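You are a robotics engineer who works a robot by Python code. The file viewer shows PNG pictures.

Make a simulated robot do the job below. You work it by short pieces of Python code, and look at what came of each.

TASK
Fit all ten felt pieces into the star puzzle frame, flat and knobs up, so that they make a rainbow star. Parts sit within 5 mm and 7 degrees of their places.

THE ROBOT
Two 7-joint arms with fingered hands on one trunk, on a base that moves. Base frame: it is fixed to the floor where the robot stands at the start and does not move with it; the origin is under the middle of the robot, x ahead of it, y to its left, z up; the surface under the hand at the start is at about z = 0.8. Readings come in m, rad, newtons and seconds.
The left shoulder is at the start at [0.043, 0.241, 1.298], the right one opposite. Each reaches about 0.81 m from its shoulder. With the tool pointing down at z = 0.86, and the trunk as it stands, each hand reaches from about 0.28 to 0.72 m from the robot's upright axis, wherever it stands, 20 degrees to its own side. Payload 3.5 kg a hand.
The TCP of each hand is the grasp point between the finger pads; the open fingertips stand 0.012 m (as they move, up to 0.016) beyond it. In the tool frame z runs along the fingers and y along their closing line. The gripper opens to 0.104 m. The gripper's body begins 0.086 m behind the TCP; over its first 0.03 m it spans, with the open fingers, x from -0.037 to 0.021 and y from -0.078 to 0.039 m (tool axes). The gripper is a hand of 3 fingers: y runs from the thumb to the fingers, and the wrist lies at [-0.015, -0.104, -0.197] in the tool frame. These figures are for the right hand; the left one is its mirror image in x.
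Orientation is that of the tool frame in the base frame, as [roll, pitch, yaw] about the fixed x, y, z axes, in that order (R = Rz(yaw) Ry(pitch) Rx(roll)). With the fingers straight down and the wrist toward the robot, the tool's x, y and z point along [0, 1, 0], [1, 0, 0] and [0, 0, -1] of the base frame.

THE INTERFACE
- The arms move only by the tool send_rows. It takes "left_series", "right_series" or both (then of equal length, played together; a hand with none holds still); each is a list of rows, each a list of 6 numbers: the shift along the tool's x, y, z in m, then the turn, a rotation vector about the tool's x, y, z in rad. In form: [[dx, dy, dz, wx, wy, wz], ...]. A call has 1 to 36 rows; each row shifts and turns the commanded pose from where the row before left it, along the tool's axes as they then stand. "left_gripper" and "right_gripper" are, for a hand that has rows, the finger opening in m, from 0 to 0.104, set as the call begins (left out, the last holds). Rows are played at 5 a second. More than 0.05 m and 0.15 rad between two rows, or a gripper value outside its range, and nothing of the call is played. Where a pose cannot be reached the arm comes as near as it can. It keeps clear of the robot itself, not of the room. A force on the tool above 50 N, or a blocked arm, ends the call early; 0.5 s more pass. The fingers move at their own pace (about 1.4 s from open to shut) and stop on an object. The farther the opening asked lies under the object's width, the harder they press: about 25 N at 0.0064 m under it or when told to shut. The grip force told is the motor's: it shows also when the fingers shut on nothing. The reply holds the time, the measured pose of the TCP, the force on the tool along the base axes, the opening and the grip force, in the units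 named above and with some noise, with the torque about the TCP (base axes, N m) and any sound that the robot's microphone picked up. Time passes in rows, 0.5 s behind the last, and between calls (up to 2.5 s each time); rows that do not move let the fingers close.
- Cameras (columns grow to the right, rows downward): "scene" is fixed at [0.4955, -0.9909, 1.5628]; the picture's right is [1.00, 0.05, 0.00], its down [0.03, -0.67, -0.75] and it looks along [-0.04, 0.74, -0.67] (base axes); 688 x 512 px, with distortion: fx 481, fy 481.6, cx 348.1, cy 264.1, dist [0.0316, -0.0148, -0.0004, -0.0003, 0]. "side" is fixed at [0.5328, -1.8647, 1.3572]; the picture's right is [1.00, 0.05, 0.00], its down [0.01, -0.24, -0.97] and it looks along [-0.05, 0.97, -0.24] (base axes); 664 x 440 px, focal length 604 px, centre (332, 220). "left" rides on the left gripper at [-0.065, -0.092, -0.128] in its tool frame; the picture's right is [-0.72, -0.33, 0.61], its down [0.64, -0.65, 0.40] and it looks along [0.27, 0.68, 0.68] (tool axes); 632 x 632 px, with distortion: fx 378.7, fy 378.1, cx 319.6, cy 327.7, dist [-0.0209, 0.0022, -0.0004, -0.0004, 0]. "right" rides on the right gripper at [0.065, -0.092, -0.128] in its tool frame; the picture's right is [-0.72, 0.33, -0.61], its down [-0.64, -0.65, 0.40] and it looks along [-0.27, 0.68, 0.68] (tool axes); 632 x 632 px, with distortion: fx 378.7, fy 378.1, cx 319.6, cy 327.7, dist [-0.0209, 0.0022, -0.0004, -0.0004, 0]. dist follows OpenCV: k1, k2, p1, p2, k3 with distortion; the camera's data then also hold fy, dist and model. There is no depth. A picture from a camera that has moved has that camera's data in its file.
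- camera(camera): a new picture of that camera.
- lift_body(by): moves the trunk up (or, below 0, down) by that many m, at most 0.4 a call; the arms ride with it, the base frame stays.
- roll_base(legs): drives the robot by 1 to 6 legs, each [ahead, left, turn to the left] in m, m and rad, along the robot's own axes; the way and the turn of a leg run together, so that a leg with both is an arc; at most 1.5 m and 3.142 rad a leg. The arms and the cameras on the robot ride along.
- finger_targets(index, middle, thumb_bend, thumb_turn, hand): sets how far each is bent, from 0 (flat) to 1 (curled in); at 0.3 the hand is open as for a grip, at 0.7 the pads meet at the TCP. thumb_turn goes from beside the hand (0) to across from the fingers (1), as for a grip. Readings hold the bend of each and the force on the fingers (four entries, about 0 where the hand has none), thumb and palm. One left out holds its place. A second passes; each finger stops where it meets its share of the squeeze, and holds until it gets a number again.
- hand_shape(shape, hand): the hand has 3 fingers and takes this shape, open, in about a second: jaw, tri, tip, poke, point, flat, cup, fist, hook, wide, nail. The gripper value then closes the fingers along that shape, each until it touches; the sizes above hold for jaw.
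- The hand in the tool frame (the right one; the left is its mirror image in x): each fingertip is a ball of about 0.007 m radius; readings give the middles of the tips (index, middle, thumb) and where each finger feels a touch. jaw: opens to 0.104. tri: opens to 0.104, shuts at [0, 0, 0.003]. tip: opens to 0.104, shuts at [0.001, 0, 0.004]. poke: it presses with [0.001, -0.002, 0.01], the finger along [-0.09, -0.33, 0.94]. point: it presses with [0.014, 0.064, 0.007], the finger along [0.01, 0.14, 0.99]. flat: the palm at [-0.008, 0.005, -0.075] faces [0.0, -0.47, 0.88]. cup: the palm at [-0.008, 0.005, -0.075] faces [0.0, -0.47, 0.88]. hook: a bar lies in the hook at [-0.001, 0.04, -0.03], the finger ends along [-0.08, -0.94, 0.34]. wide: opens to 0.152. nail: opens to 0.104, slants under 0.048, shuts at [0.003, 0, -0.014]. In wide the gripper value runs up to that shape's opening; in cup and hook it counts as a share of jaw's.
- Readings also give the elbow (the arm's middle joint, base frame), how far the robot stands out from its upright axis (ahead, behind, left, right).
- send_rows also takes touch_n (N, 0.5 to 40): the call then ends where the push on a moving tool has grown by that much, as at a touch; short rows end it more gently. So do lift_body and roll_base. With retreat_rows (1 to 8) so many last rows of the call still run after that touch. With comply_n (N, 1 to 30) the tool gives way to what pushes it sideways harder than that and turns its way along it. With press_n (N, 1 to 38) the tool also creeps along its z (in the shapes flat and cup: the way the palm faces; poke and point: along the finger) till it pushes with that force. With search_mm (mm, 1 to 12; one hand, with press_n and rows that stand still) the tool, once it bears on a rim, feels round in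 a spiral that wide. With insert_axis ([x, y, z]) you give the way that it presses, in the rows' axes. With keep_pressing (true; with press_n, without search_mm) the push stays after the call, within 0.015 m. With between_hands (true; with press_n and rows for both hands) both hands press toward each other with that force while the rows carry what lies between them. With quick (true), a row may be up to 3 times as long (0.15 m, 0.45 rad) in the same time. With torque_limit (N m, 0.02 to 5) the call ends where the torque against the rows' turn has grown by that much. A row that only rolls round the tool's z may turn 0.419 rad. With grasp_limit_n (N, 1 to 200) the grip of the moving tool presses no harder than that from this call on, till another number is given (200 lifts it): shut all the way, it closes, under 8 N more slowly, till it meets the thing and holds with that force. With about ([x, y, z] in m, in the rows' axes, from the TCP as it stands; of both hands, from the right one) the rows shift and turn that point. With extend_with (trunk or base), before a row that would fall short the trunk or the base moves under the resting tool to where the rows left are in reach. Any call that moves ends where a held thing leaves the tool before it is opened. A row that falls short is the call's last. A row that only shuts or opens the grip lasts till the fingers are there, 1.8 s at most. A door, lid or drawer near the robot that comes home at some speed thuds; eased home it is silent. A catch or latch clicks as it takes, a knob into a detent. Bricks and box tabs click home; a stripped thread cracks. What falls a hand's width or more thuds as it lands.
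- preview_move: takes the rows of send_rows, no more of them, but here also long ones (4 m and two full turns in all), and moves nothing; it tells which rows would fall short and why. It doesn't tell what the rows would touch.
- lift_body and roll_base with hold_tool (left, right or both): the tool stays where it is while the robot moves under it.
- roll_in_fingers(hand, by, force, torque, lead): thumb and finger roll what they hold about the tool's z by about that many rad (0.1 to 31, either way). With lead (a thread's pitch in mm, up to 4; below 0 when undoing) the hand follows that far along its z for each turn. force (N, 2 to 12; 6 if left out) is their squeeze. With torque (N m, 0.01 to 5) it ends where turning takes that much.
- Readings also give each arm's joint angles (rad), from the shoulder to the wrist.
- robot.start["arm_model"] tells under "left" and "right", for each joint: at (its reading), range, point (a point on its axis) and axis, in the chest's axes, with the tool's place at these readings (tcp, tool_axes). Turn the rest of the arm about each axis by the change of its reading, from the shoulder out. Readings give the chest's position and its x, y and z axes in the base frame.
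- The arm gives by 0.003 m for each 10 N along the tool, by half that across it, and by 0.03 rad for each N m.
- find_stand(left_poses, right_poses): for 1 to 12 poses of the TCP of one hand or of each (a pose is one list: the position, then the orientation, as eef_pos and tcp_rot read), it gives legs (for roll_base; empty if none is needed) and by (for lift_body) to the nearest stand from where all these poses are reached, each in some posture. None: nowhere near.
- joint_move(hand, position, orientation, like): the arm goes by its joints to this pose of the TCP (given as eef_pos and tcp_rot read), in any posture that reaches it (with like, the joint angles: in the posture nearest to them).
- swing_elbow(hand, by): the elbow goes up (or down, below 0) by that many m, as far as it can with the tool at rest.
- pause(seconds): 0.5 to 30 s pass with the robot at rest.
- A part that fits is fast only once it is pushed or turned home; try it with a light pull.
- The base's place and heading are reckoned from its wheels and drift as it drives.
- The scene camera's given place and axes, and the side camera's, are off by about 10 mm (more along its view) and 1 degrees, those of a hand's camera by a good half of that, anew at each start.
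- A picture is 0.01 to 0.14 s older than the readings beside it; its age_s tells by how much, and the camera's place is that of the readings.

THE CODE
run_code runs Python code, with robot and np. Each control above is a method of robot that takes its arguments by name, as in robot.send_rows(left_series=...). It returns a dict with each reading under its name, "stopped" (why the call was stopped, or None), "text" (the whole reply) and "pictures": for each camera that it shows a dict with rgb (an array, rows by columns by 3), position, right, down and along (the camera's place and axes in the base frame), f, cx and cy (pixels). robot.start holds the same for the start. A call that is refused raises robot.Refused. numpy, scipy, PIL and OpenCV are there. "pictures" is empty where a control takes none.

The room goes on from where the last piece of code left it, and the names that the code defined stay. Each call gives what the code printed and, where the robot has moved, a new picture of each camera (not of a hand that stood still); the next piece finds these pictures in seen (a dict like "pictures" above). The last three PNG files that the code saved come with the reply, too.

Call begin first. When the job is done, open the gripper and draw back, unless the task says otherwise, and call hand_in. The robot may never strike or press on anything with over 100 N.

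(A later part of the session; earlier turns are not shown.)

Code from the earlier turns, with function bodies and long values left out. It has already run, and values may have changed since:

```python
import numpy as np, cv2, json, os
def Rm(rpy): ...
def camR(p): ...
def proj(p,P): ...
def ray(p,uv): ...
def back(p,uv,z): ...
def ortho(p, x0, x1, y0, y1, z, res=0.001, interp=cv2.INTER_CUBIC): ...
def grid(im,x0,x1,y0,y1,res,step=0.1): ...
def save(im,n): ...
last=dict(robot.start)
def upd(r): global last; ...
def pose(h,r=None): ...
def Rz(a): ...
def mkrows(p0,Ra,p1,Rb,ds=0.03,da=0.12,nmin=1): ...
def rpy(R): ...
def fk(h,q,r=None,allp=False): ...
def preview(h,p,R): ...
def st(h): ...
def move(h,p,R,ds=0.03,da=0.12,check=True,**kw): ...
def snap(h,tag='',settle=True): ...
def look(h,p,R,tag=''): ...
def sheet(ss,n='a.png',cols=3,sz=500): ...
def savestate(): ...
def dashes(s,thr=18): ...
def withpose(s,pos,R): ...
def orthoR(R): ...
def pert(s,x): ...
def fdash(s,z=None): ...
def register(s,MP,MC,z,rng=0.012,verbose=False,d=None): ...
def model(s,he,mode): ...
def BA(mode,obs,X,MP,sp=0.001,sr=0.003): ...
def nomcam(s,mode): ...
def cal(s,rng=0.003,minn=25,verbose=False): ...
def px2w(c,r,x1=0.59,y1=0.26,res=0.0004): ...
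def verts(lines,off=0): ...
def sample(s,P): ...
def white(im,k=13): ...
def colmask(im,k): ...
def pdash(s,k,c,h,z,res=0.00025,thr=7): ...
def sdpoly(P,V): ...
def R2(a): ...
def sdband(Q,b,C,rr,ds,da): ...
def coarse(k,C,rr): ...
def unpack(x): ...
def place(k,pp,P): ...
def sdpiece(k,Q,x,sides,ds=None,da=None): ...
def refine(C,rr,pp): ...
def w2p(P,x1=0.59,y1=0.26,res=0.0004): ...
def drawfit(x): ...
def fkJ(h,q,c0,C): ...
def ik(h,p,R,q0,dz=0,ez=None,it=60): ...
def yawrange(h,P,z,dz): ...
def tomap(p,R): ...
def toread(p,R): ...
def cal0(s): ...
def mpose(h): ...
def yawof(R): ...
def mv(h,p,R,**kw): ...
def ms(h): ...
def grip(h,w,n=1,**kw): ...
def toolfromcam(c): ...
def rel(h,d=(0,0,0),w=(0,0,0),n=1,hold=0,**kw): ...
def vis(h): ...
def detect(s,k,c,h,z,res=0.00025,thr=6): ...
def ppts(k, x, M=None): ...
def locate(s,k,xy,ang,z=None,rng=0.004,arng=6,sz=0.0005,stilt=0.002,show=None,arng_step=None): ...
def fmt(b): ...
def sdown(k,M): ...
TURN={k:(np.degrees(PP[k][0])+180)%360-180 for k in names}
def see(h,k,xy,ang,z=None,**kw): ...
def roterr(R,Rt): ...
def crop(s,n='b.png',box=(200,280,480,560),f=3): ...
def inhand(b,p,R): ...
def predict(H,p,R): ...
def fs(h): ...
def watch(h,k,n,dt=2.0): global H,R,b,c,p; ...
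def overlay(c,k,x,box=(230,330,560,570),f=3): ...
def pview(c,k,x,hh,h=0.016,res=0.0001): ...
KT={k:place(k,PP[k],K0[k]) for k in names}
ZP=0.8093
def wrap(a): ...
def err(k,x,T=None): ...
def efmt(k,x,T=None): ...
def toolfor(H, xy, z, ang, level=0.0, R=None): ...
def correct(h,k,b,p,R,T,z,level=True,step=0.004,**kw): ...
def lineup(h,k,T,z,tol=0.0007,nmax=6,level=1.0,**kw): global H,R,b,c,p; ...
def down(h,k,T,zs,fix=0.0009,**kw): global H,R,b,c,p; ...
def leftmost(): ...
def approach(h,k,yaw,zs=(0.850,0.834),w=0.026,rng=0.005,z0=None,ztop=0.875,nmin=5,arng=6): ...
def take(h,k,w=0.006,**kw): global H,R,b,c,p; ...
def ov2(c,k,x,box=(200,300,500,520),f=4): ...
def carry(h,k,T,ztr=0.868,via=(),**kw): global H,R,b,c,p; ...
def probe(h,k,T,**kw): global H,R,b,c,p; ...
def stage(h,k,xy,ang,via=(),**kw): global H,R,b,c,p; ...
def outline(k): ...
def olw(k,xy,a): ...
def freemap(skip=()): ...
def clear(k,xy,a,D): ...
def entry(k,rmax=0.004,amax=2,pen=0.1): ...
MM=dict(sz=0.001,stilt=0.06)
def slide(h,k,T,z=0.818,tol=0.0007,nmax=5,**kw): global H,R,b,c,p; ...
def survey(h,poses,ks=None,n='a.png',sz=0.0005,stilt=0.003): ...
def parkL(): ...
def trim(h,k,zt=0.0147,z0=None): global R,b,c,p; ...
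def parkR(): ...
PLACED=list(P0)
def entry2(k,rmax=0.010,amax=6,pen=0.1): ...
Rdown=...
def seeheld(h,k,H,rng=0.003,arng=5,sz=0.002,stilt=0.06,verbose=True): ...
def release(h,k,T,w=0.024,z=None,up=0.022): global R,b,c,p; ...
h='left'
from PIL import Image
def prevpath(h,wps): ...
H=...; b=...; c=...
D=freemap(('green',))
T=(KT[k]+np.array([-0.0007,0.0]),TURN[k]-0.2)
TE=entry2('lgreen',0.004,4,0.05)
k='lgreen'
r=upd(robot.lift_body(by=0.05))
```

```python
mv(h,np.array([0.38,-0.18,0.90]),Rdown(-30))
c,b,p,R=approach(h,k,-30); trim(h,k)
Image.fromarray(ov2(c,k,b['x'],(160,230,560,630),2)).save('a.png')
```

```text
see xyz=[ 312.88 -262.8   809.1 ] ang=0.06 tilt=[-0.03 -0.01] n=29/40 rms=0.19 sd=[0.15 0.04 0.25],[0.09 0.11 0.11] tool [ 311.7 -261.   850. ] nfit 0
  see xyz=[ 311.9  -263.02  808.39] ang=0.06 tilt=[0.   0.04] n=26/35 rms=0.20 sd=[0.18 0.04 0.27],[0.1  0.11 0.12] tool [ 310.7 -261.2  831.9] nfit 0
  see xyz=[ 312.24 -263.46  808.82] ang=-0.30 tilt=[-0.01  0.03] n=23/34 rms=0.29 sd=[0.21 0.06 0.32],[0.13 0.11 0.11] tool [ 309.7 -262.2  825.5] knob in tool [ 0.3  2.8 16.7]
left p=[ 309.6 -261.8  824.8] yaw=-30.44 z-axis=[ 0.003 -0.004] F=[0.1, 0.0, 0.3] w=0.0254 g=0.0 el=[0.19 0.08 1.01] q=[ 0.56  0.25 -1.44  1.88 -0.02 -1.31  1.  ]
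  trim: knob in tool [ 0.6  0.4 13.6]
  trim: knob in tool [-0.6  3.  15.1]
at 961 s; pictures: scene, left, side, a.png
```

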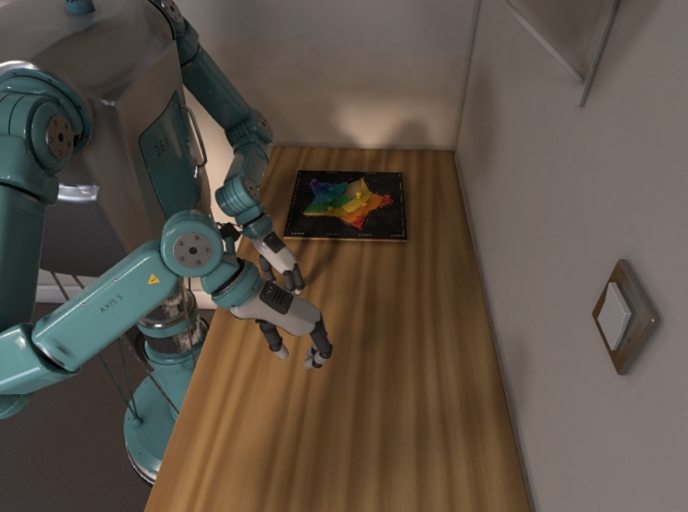

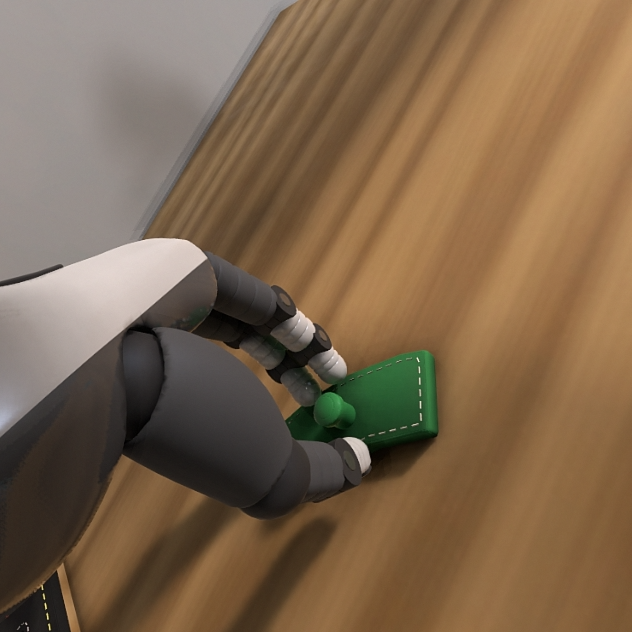

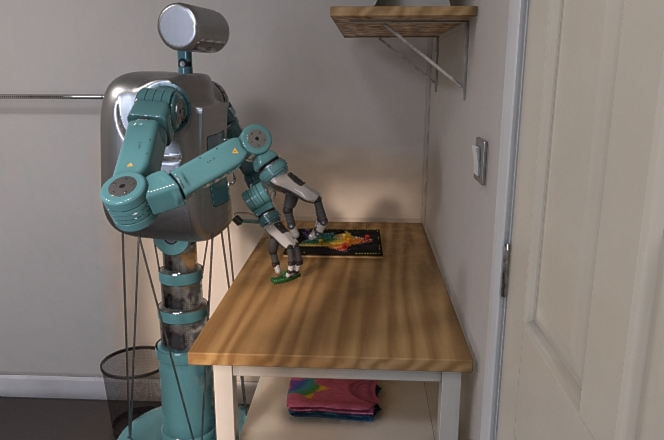

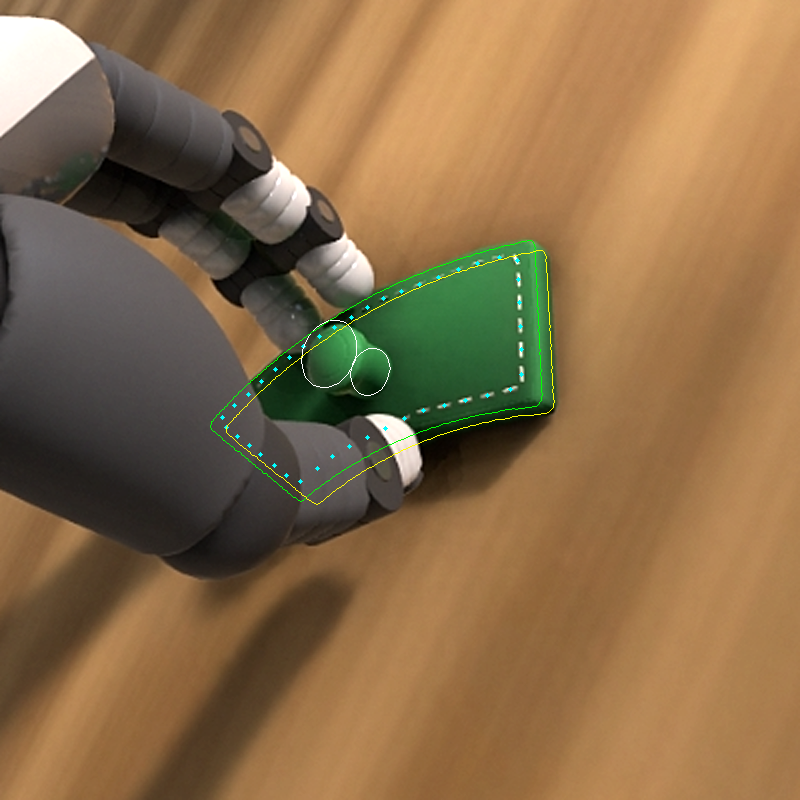

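```python
rel(h,R@np.array([0,0.0005,0.001]),touch_n=4); c,b,p,R=see(h,k,b['x'][:2],np.degrees(b['x'][3]),ZP,rng=0.002,arng=2); print((R.T@(b['x'][:3]-p)*1000).round(1))
take(h,k,w=0.006,**MM)
for i in range(2):
    upd(robot.pause(seconds=1.5)); c,b,p,R,H=seeheld(h,k,H,arng=10,**MM); print(fs(h))
Image.fromarray(ov2(c,k,b['x'],(160,230,560,630),2)).save('a.png')
```

```text
[-0.4  2.9 14.2]
  held xyz=[ 312.73 -262.34  808.67] ang=1.93 tilt=[0.28 0.51] n=17/24 rms=0.22 sd=[0.33 0.1  0.49],[0.22 0.51 0.51] | in tool [-0.   3.3 13.6] rel yaw 32.30 nfit 0
   w=0.0083 g=8.7 tips=[[-8.4, 10.4, 3.1], [8.6, 9.6, 3.3], [0.2, -9.9, 1.8]] ff=[4.0, 4.2, 0.0, 0.1, 6.8, 0.0] bend=[0.68, 0.68, 0.67, 1.0] t=965.8
  held xyz=[ 313.98 -263.61  819.73] ang=0.72 tilt=[ 1.67 -0.26] n=16/23 rms=0.17 sd=[0.34 0.1  0.53],[0.23 0.54 0.55] | in tool [ 0.2  3.2 14.1] rel yaw 31.11 nfit 0
   w=0.0076 g=4.5 tips=[[-9.2, 10.0, 4.2], [8.9, 11.3, 3.8], [0.4, -10.3, 1.5]] ff=[2.4, 2.2, 0.0, 0.1, 4.0, 0.0] bend=[0.68, 0.68, 0.67, 1.0] t=969.3
  held xyz=[ 314.   -263.71  819.82] ang=-0.16 tilt=[1.29 0.66] n=18/26 rms=0.33 sd=[0.34 0.09 0.48],[0.2  0.43 0.5 ] | in tool [ 0.2  3.3 14. ] rel yaw 30.22 nfit 0
   w=0.0076 g=8.2 tips=[[-9.2, 10.0, 4.2], [9.5, 10.7, 2.8], [0.4, -10.3, 1.5]] ff=[3.4, 4.3, 0.1, 0.0, 6.3, 0.0] bend=[0.68, 0.68, 0.67, 1.0] t=971.3
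  held xyz=[ 314.1  -263.47  820.44] ang=-1.22 tilt=[1.05 0.24] n=18/28 rms=0.22 sd=[0.33 0.09 0.44],[0.21 0.41 0.46] | in tool [ 0.4  3.2 13.3] rel yaw 29.17 nfit 0
   w=0.0083 g=8.5 tips=[[-9.5, 10.2, 3.0], [8.5, 11.0, 3.3], [0.4, -10.3, 1.5]] ff=[3.7, 4.1, 0.1, 0.1, 6.6, 0.0] bend=[0.69, 0.68, 0.67, 1.0] t=973.3
at 973 s; pictures: scene, left, side, a.png
```

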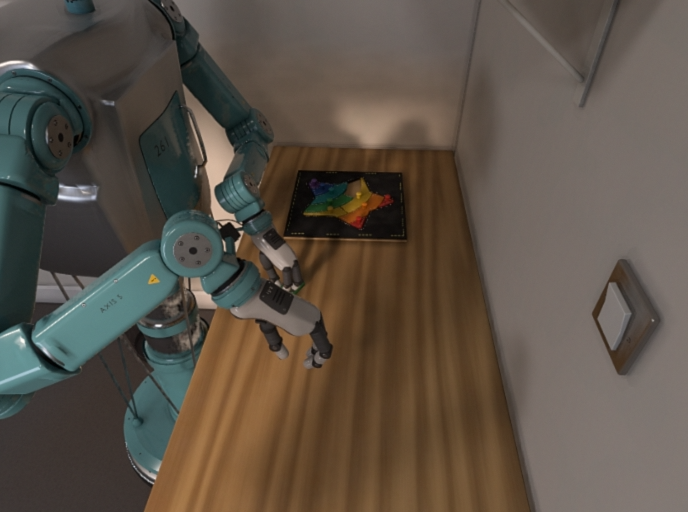

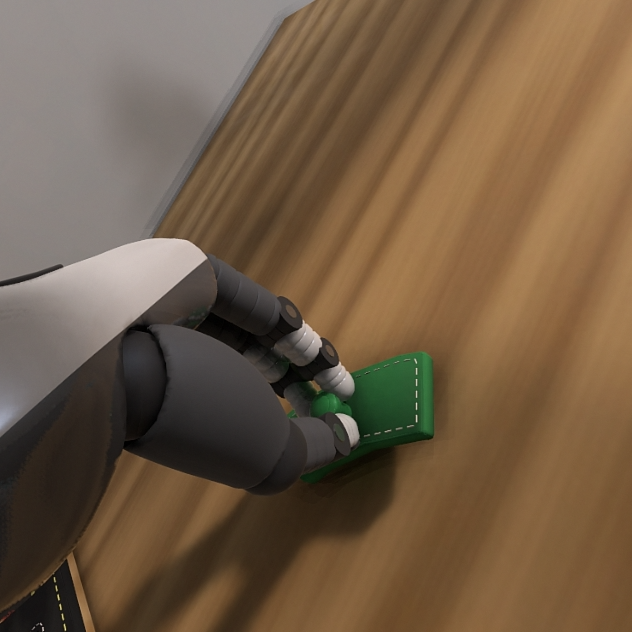

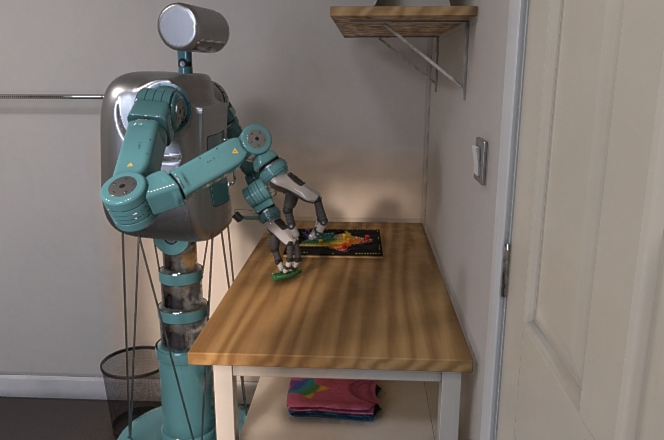

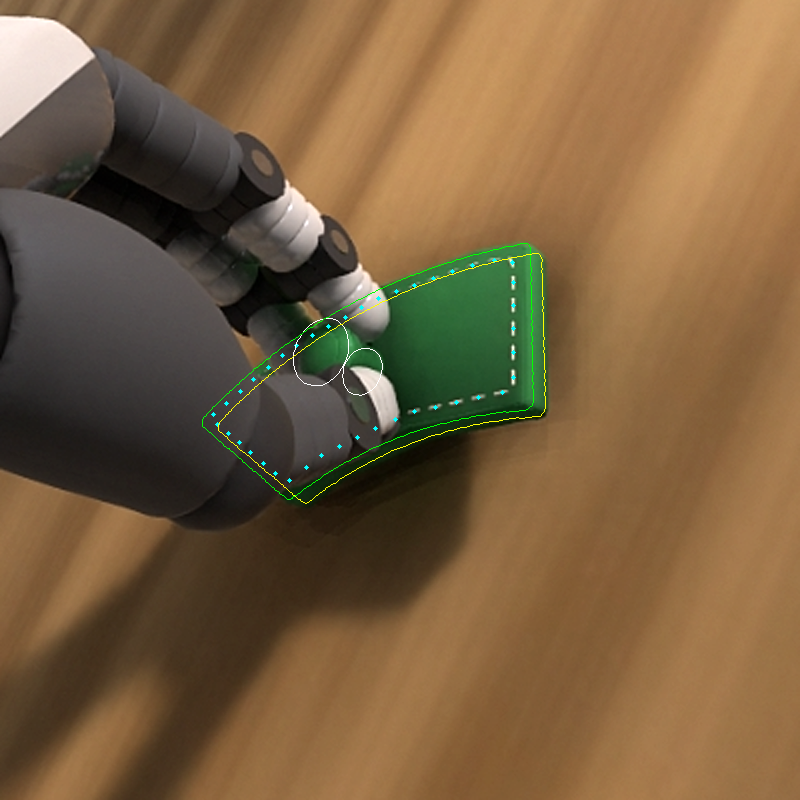

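```python
carry(h,k,TE,via=[(np.array([0.40,-0.13,0.870]),Rdown(-20))],**MM); print(ms(h)); print(fs(h))
lineup(h,k,TE,0.840,tol=0.003,level=0.8,**MM); print(fs(h))
lineup(h,k,TE,0.829,tol=0.0009,level=0.7,nmax=5,**MM); print(fs(h), (H[0]*1000).round(1))
Image.fromarray(ov2(c,k,b['x'],(220,270,520,570),4)).save('a.png')
```

```text
place yaw 3.9
  held xyz=[443.62 160.62 852.76] ang=33.18 tilt=[0.38 2.44] n=17/30 rms=0.24 sd=[0.3  0.16 0.47],[0.23 0.53 0.5 ] | in tool [-0.4  2.  13.8] rel yaw 29.03 nfit 88
left p=[441.8 159.7 866.7] yaw=4.16 z-axis=[0.003 0.006] F=[1.0, 0.3, 0.4] w=0.0065 g=3.8 el=[0.12 0.3  1.17] q=[ 0.53  1.21 -0.99  1.9   0.48 -0.82  1.06]
   w=0.0065 g=3.8 tips=[[-8.8, 9.8, 3.7], [7.9, 11.4, 4.2], [-1.1, -10.6, 3.8]] ff=[2.5, 2.9, 0.0, 0.1, 3.5, 0.0] bend=[0.68, 0.67, 0.67, 1.0] t=981.1
   [lgreen off [0.93 0.21] mm 0.11 deg max 1.04 z 840.8 tilt [ 0.7 -0.2]] n 17 nfit 88 F [0.7, -0.5, 0.2]
   w=0.0069 g=3.2 tips=[[-7.2, 9.7, 4.7], [7.9, 11.4, 4.2], [-1.1, -10.6, 3.8]] ff=[1.8, 2.7, 0.1, 0.0, 2.6, 0.0] bend=[0.67, 0.67, 0.67, 1.0] t=982.9
   [lgreen off [ 0.38 -0.81] mm 0.26 deg max 1.04 z 828.6 tilt [ 0.4 -0.2]] n 17 nfit 87 F [-0.4, 0.6, 0.0]
   [lgreen off [-0.1   0.29] mm -3.17 deg max 2.48 z 829.7 tilt [-0.2  0.3]] n 16 nfit 87 F [0.1, -0.2, 0.4]
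   [lgreen off [ 0.84 -0.02] mm 2.25 deg max 2.52 z 828.3 tilt [0.4 0.8]] n 17 nfit 84 F [0.1, -0.2, -0.1]
   [lgreen off [-1.83  0.84] mm 0.61 deg max 2.50 z 829.3 tilt [1.5 1.4]] n 18 nfit 87 F [-0.1, -0.4, -0.5]
   [lgreen off [ 0.11 -0.43] mm -0.44 deg max 0.70 z 828.9 tilt [-0.2 -0.1]] n 17 nfit 86 F [-0.1, 0.2, 0.2]
   w=0.0075 g=5.7 tips=[[-7.9, 9.5, 3.8], [8.6, 10.0, 3.2], [0.4, -10.4, 1.4]] ff=[2.2, 3.3, 0.1, 0.1, 4.4, 0.0] bend=[0.68, 0.68, 0.67, 1.0] t=989.6 [ 0.7  2.  13.8]
at 990 s; pictures: scene, left, side, a.png
```

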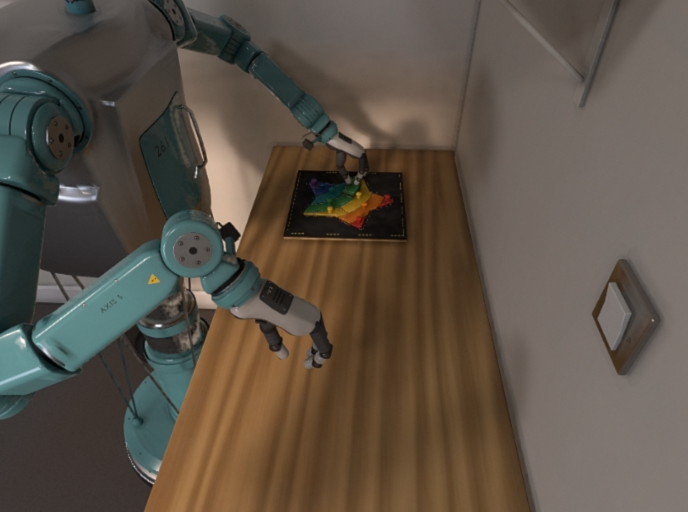

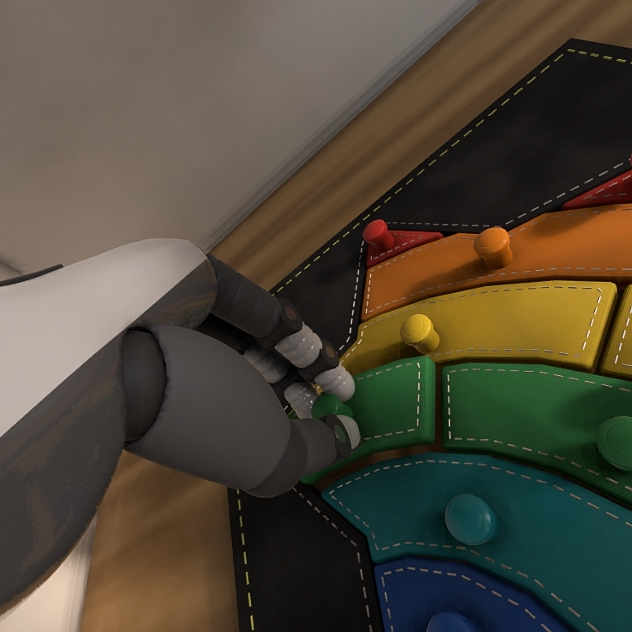

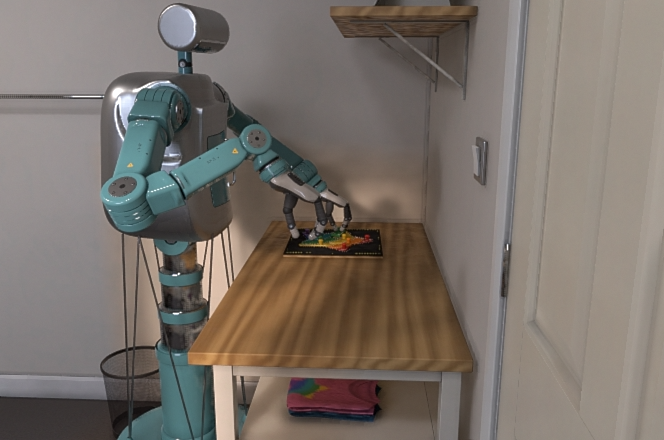

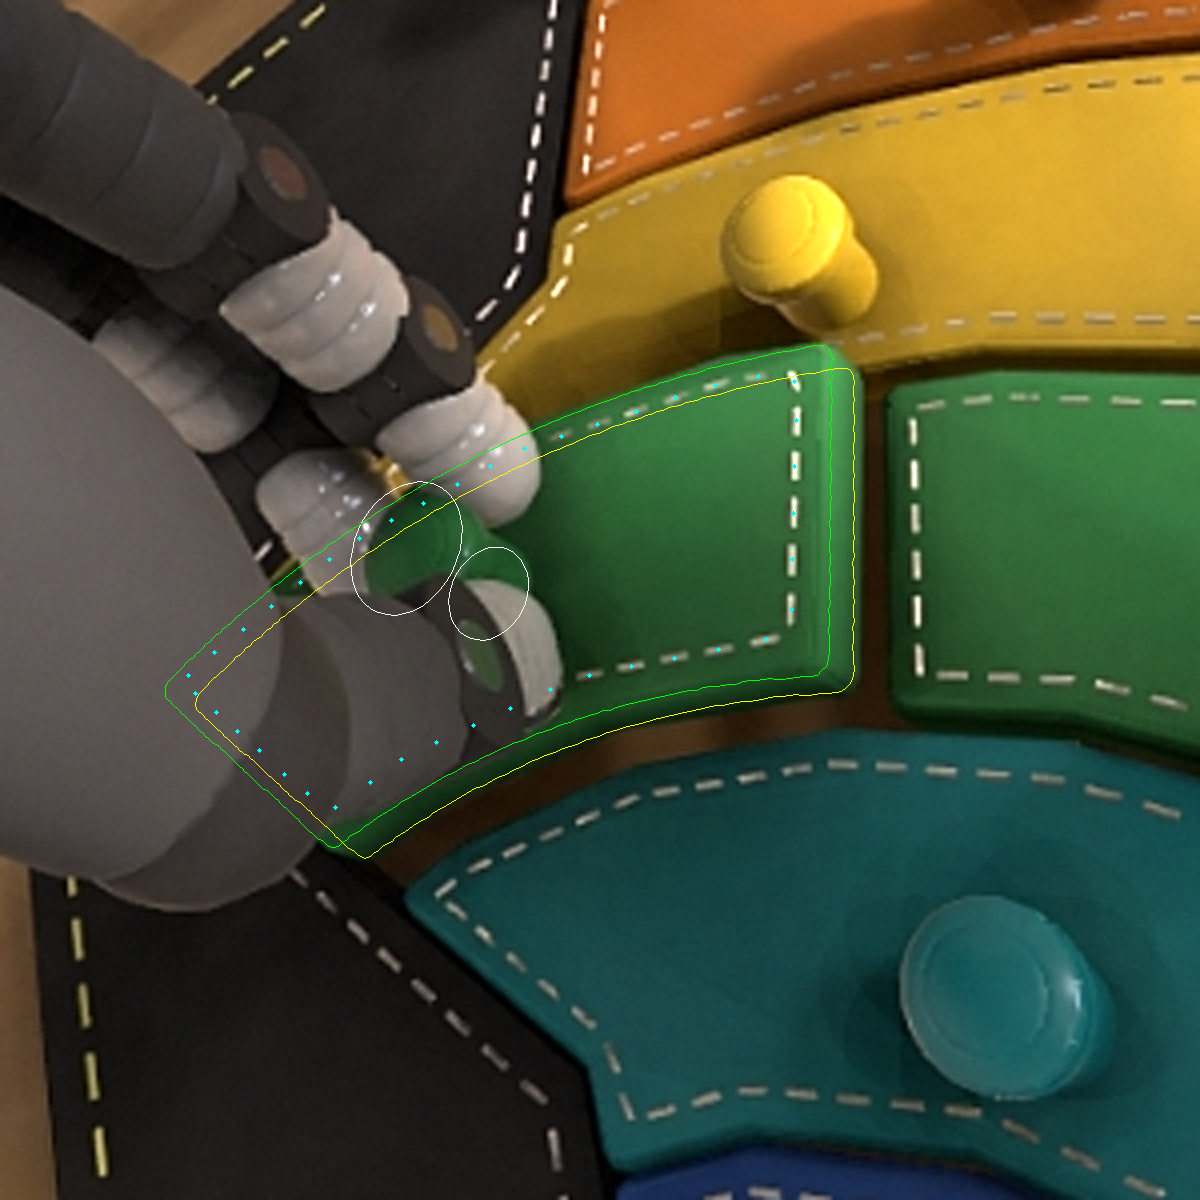

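```python
rel(h,(0,0.0002,0.823-b['x'][2]),n=4,touch_n=3); probe(h,k,TE,**MM); print(fs(h))
Image.fromarray(ov2(c,k,b['x'],(220,270,520,570),4)).save('a.png')
```

```text
[lgreen off [ 0.67 -0.43] mm -0.42 deg max 1.13 z 822.5 tilt [-0.3 -2.5]] tool [443.3 162.4 836.7] F [-0.12, 0.02, -0.5] tq [-0.01, 0.0, 0.04] ff [2.0, 3.4, 0.0, 0.0, 4.7, 0.0] in tool [ 0.8  2.5 14.4]
   w=0.0047 g=3.0 tips=[[-9.6, 9.5, 4.6], [8.9, 11.0, 3.5], [-0.6, -10.3, 3.0]] ff=[2.0, 3.4, 0.0, 0.0, 4.7, 0.0] bend=[0.68, 0.68, 0.69, 1.0] t=992.3
at 992 s; pictures: scene, left, side, a.png
```

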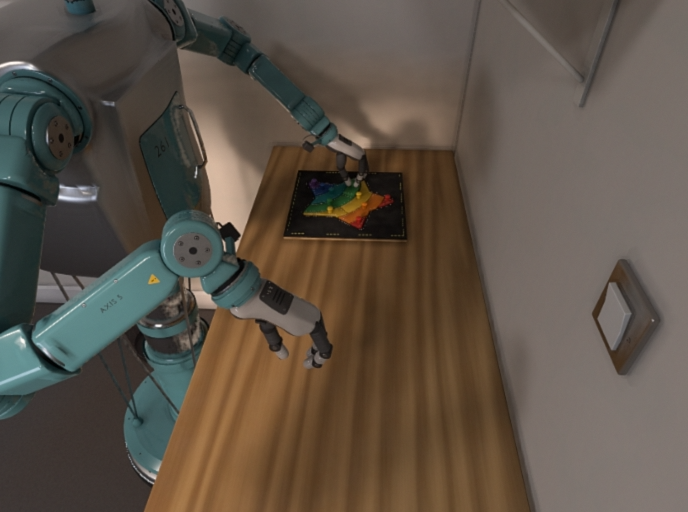

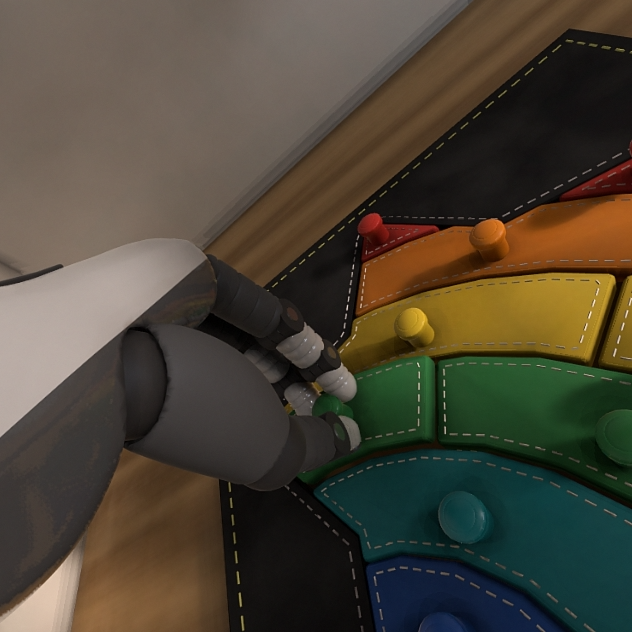

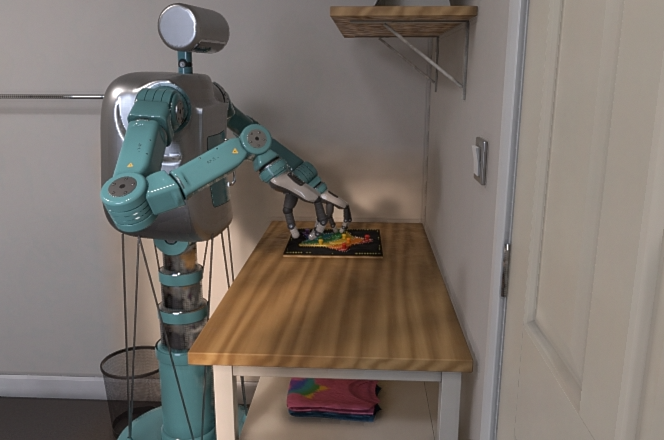

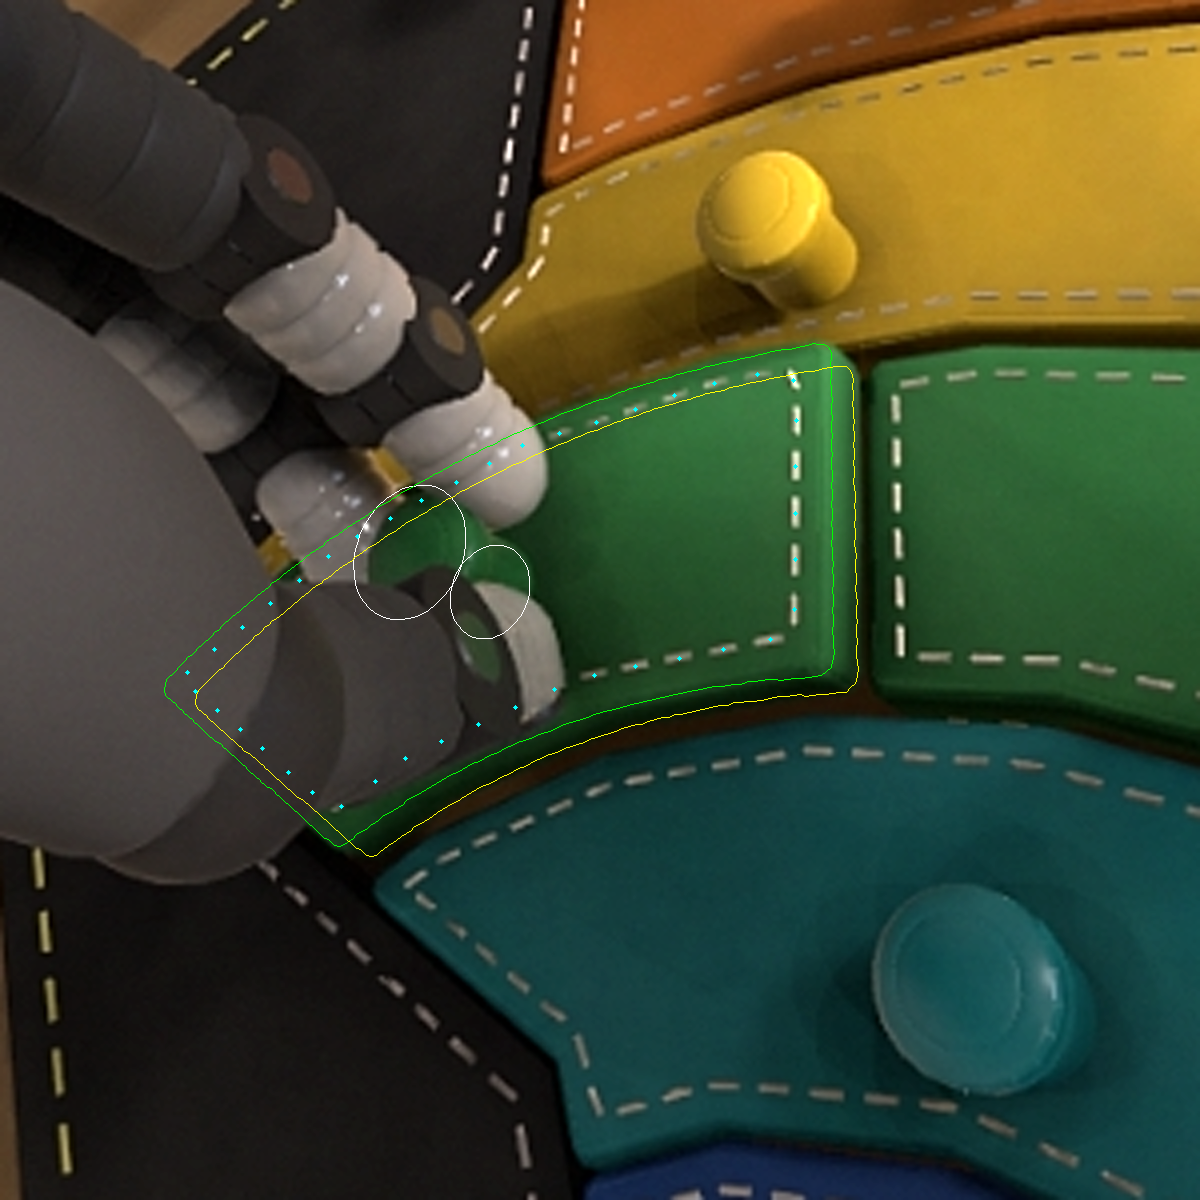

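```python
T=(KT[k]+np.array([0.0,-0.0004]),TURN[k]-0.2)
down(h,k,T,(0.8185,),**MM); print(fs(h))
Image.fromarray(ov2(c,k,b['x'],(220,270,520,570),4)).save('a.png')
```

```text
[lgreen off [0.85 0.02] mm -1.18 deg max 1.81 z 819.3 tilt [-1.9 -1.4]] n 17 tool z 833.7 F [-0.3, 0.01, 0.03] g 4.5
   w=0.006 g=4.5 tips=[[-9.6, 9.5, 4.6], [8.9, 11.0, 3.5], [0.2, -11.1, 3.6]] ff=[1.7, 2.6, 0.1, 0.0, 3.4, 0.1] bend=[0.68, 0.67, 0.68, 1.0] t=994.5
at 994 s; pictures: scene, left, side, a.png
```

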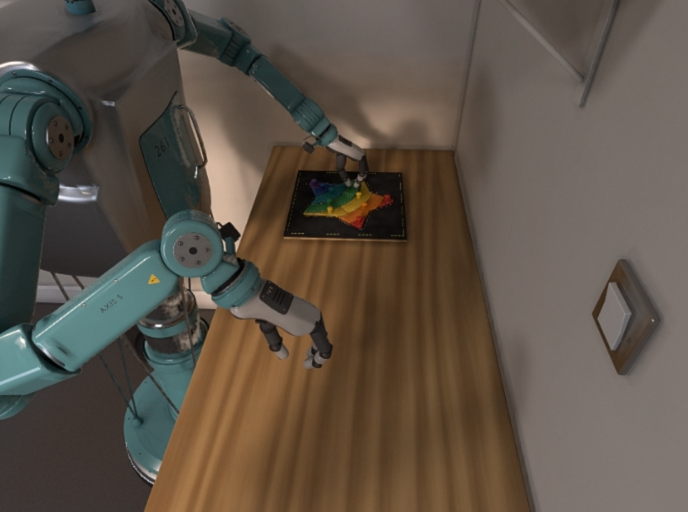

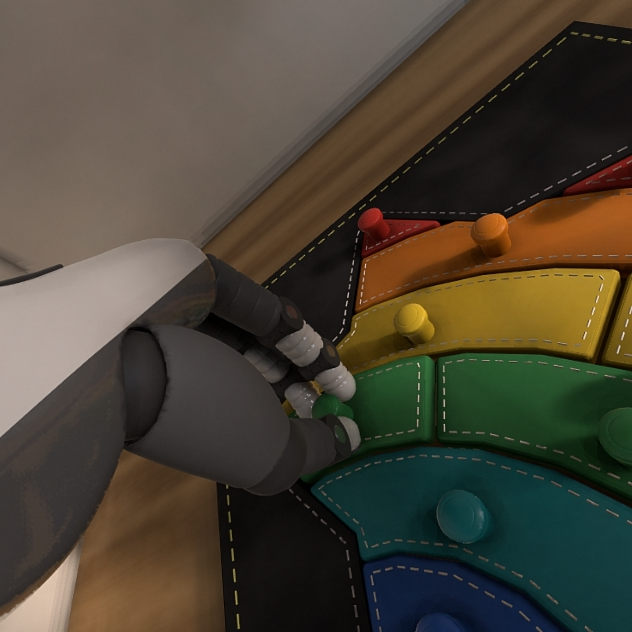

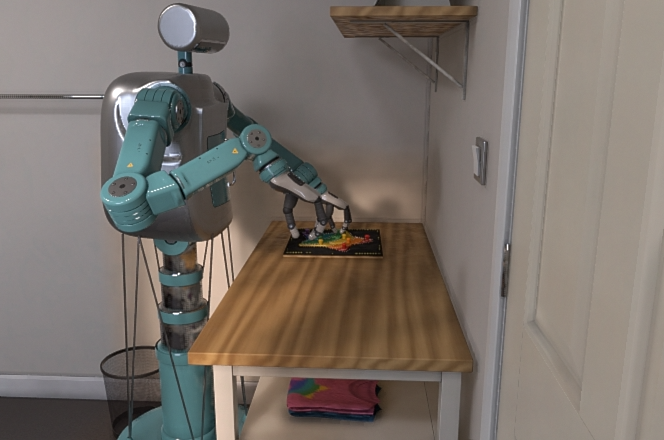

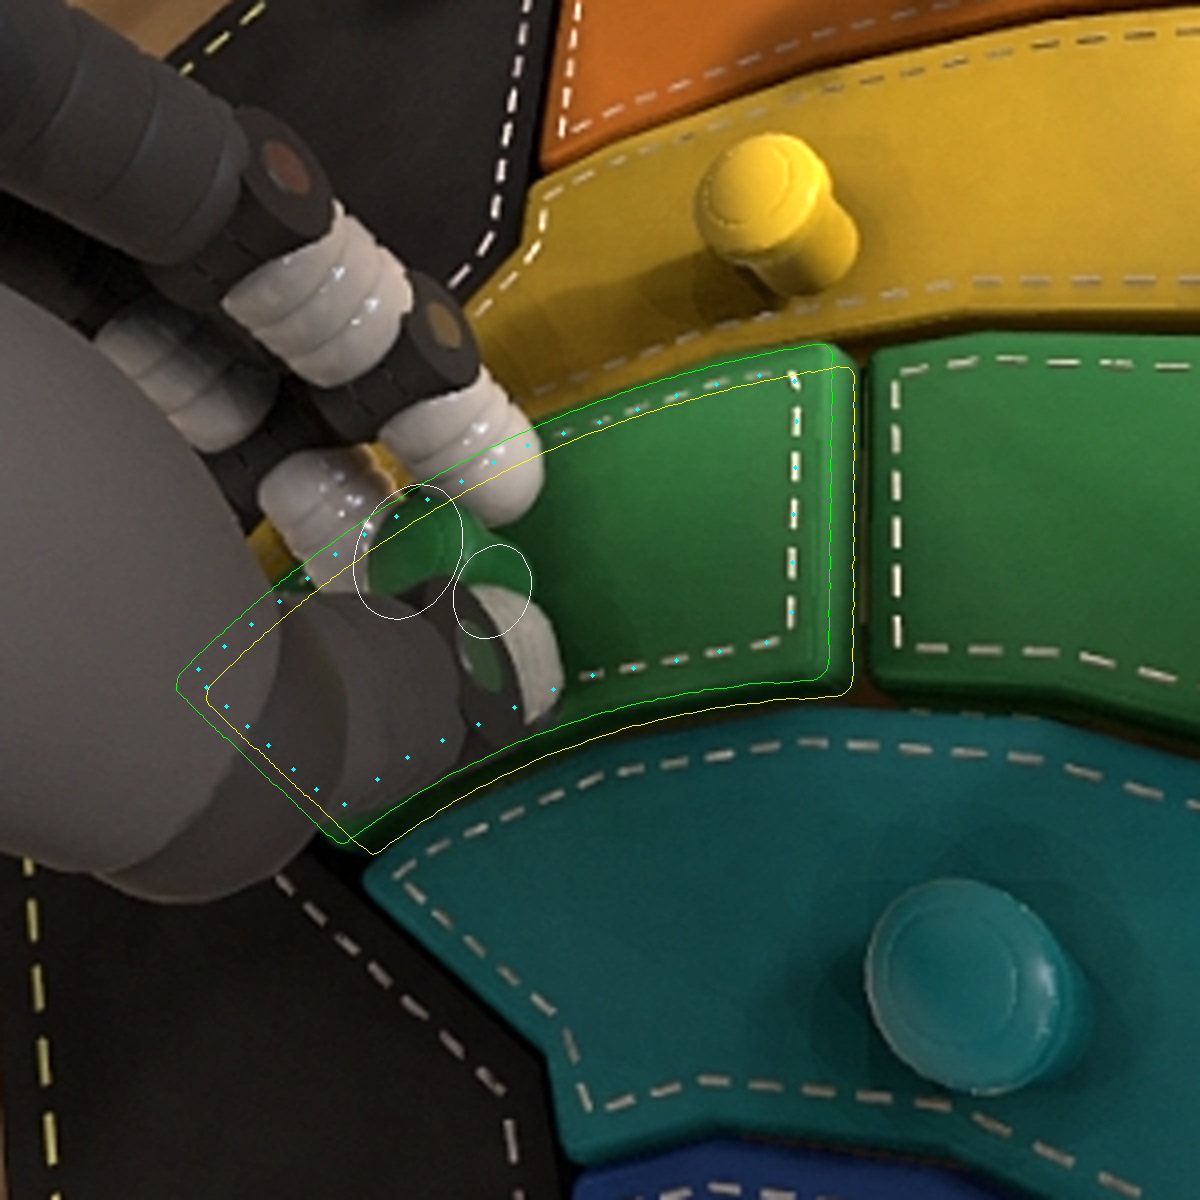

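```python
rel(h,(-0.0005,0,-0.0012),(0,0,np.radians(0.7)),n=2,touch_n=3); probe(h,k,T,**MM)
release(h,k,T); PLACED.append(k); rel(h,(0,0,0.03),n=3); savestate(); print(PLACED)
```

```text
[lgreen off [-0.55  0.13] mm -1.23 deg max 1.47 z 818.4 tilt [ 0.1 -0.2]] tool [442.4 163.6 832.2] F [-0.17, 0.06, -0.07] tq [-0.05, 0.02, -0.02] ff [1.6, 2.6, 0.0, 0.0, 2.6, 0.0] in tool [ 0.5  1.9 13.9]
  open [lgreen off [-0.23 -0.03] mm -1.03 deg max 1.00 z 816.2 tilt [0.2 0.2]] n 22    w=0.0224 g=0.1 tips=[[-9.4, 18.5, 4.5], [9.2, 18.8, 4.3], [0.1, -20.2, 2.9]] ff=[0.1, 0.0, 0.0, 0.0, 0.1, 0.1] bend=[0.6, 0.6, 0.62, 1.0] t=999.3
  up   [lgreen off [-0.36 -0.14] mm -1.30 deg max 1.35 z 816.4 tilt [-0.1  0.5]] n 27
['orange', 'redL', 'purple', 'blue', 'teal', 'ybig', 'redR', 'ysmall', 'green', 'lgreen']
at 1002 s; pictures: scene, left, side
```

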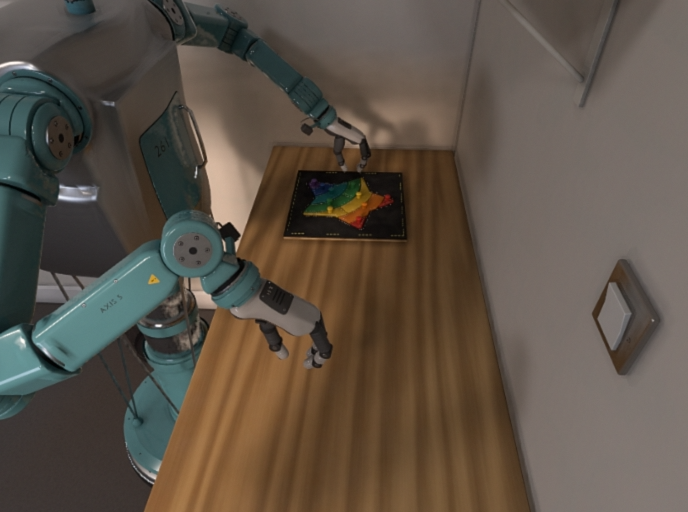

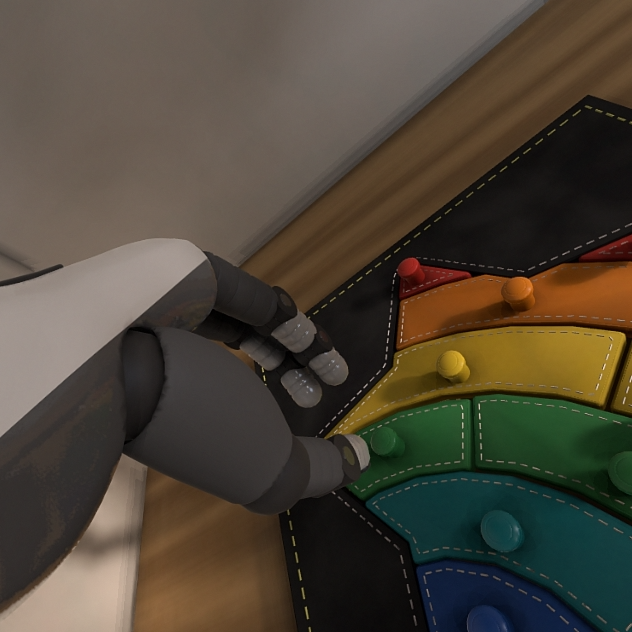

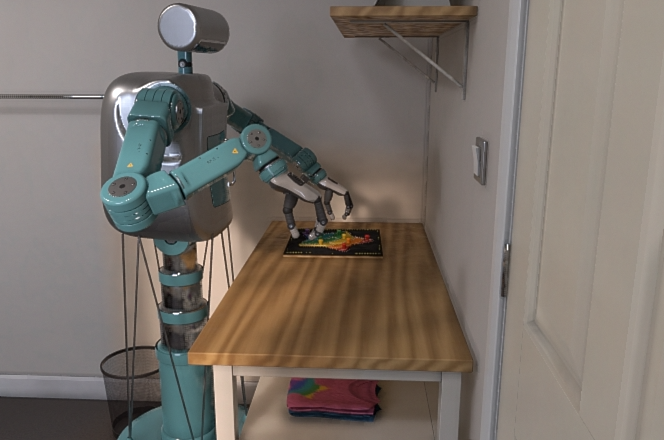

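```python
mv(h,np.array([0.43,0.11,0.92]),Rdown(15))
upd(robot.hand_shape(shape='flat',hand='left'))
views=[]
for P,Rr in [((0.42,0.10,0.885),Rdown(15)),((0.40,0.08,0.885),Rdown(-30)),((0.44,0.07,0.885),Rdown(60)),((0.49,0.06,0.88),Rdown(30)),((0.36,0.15,0.88),Rdown(20))]:
    try: mv(h,np.array(P),Rr)
    except RuntimeError as e: print('skip',str(e)[:150]); continue
    upd(robot.pause(seconds=0.5))
    c=cal(snap(h,'final')); views.append(c); print(P,c['nfit'])
sheet([ortho(c,0.29,0.59,-0.04,0.26,0.817,0.0004) for c in views[:4]],'a.png',2,750)
```

```text
(0.42, 0.1, 0.885) 156
(0.4, 0.08, 0.885) 171
(0.44, 0.07, 0.885) 174
(0.49, 0.06, 0.88) 133
(0.36, 0.15, 0.88) 159
at 1018 s; pictures: scene, left, side, a.png
```

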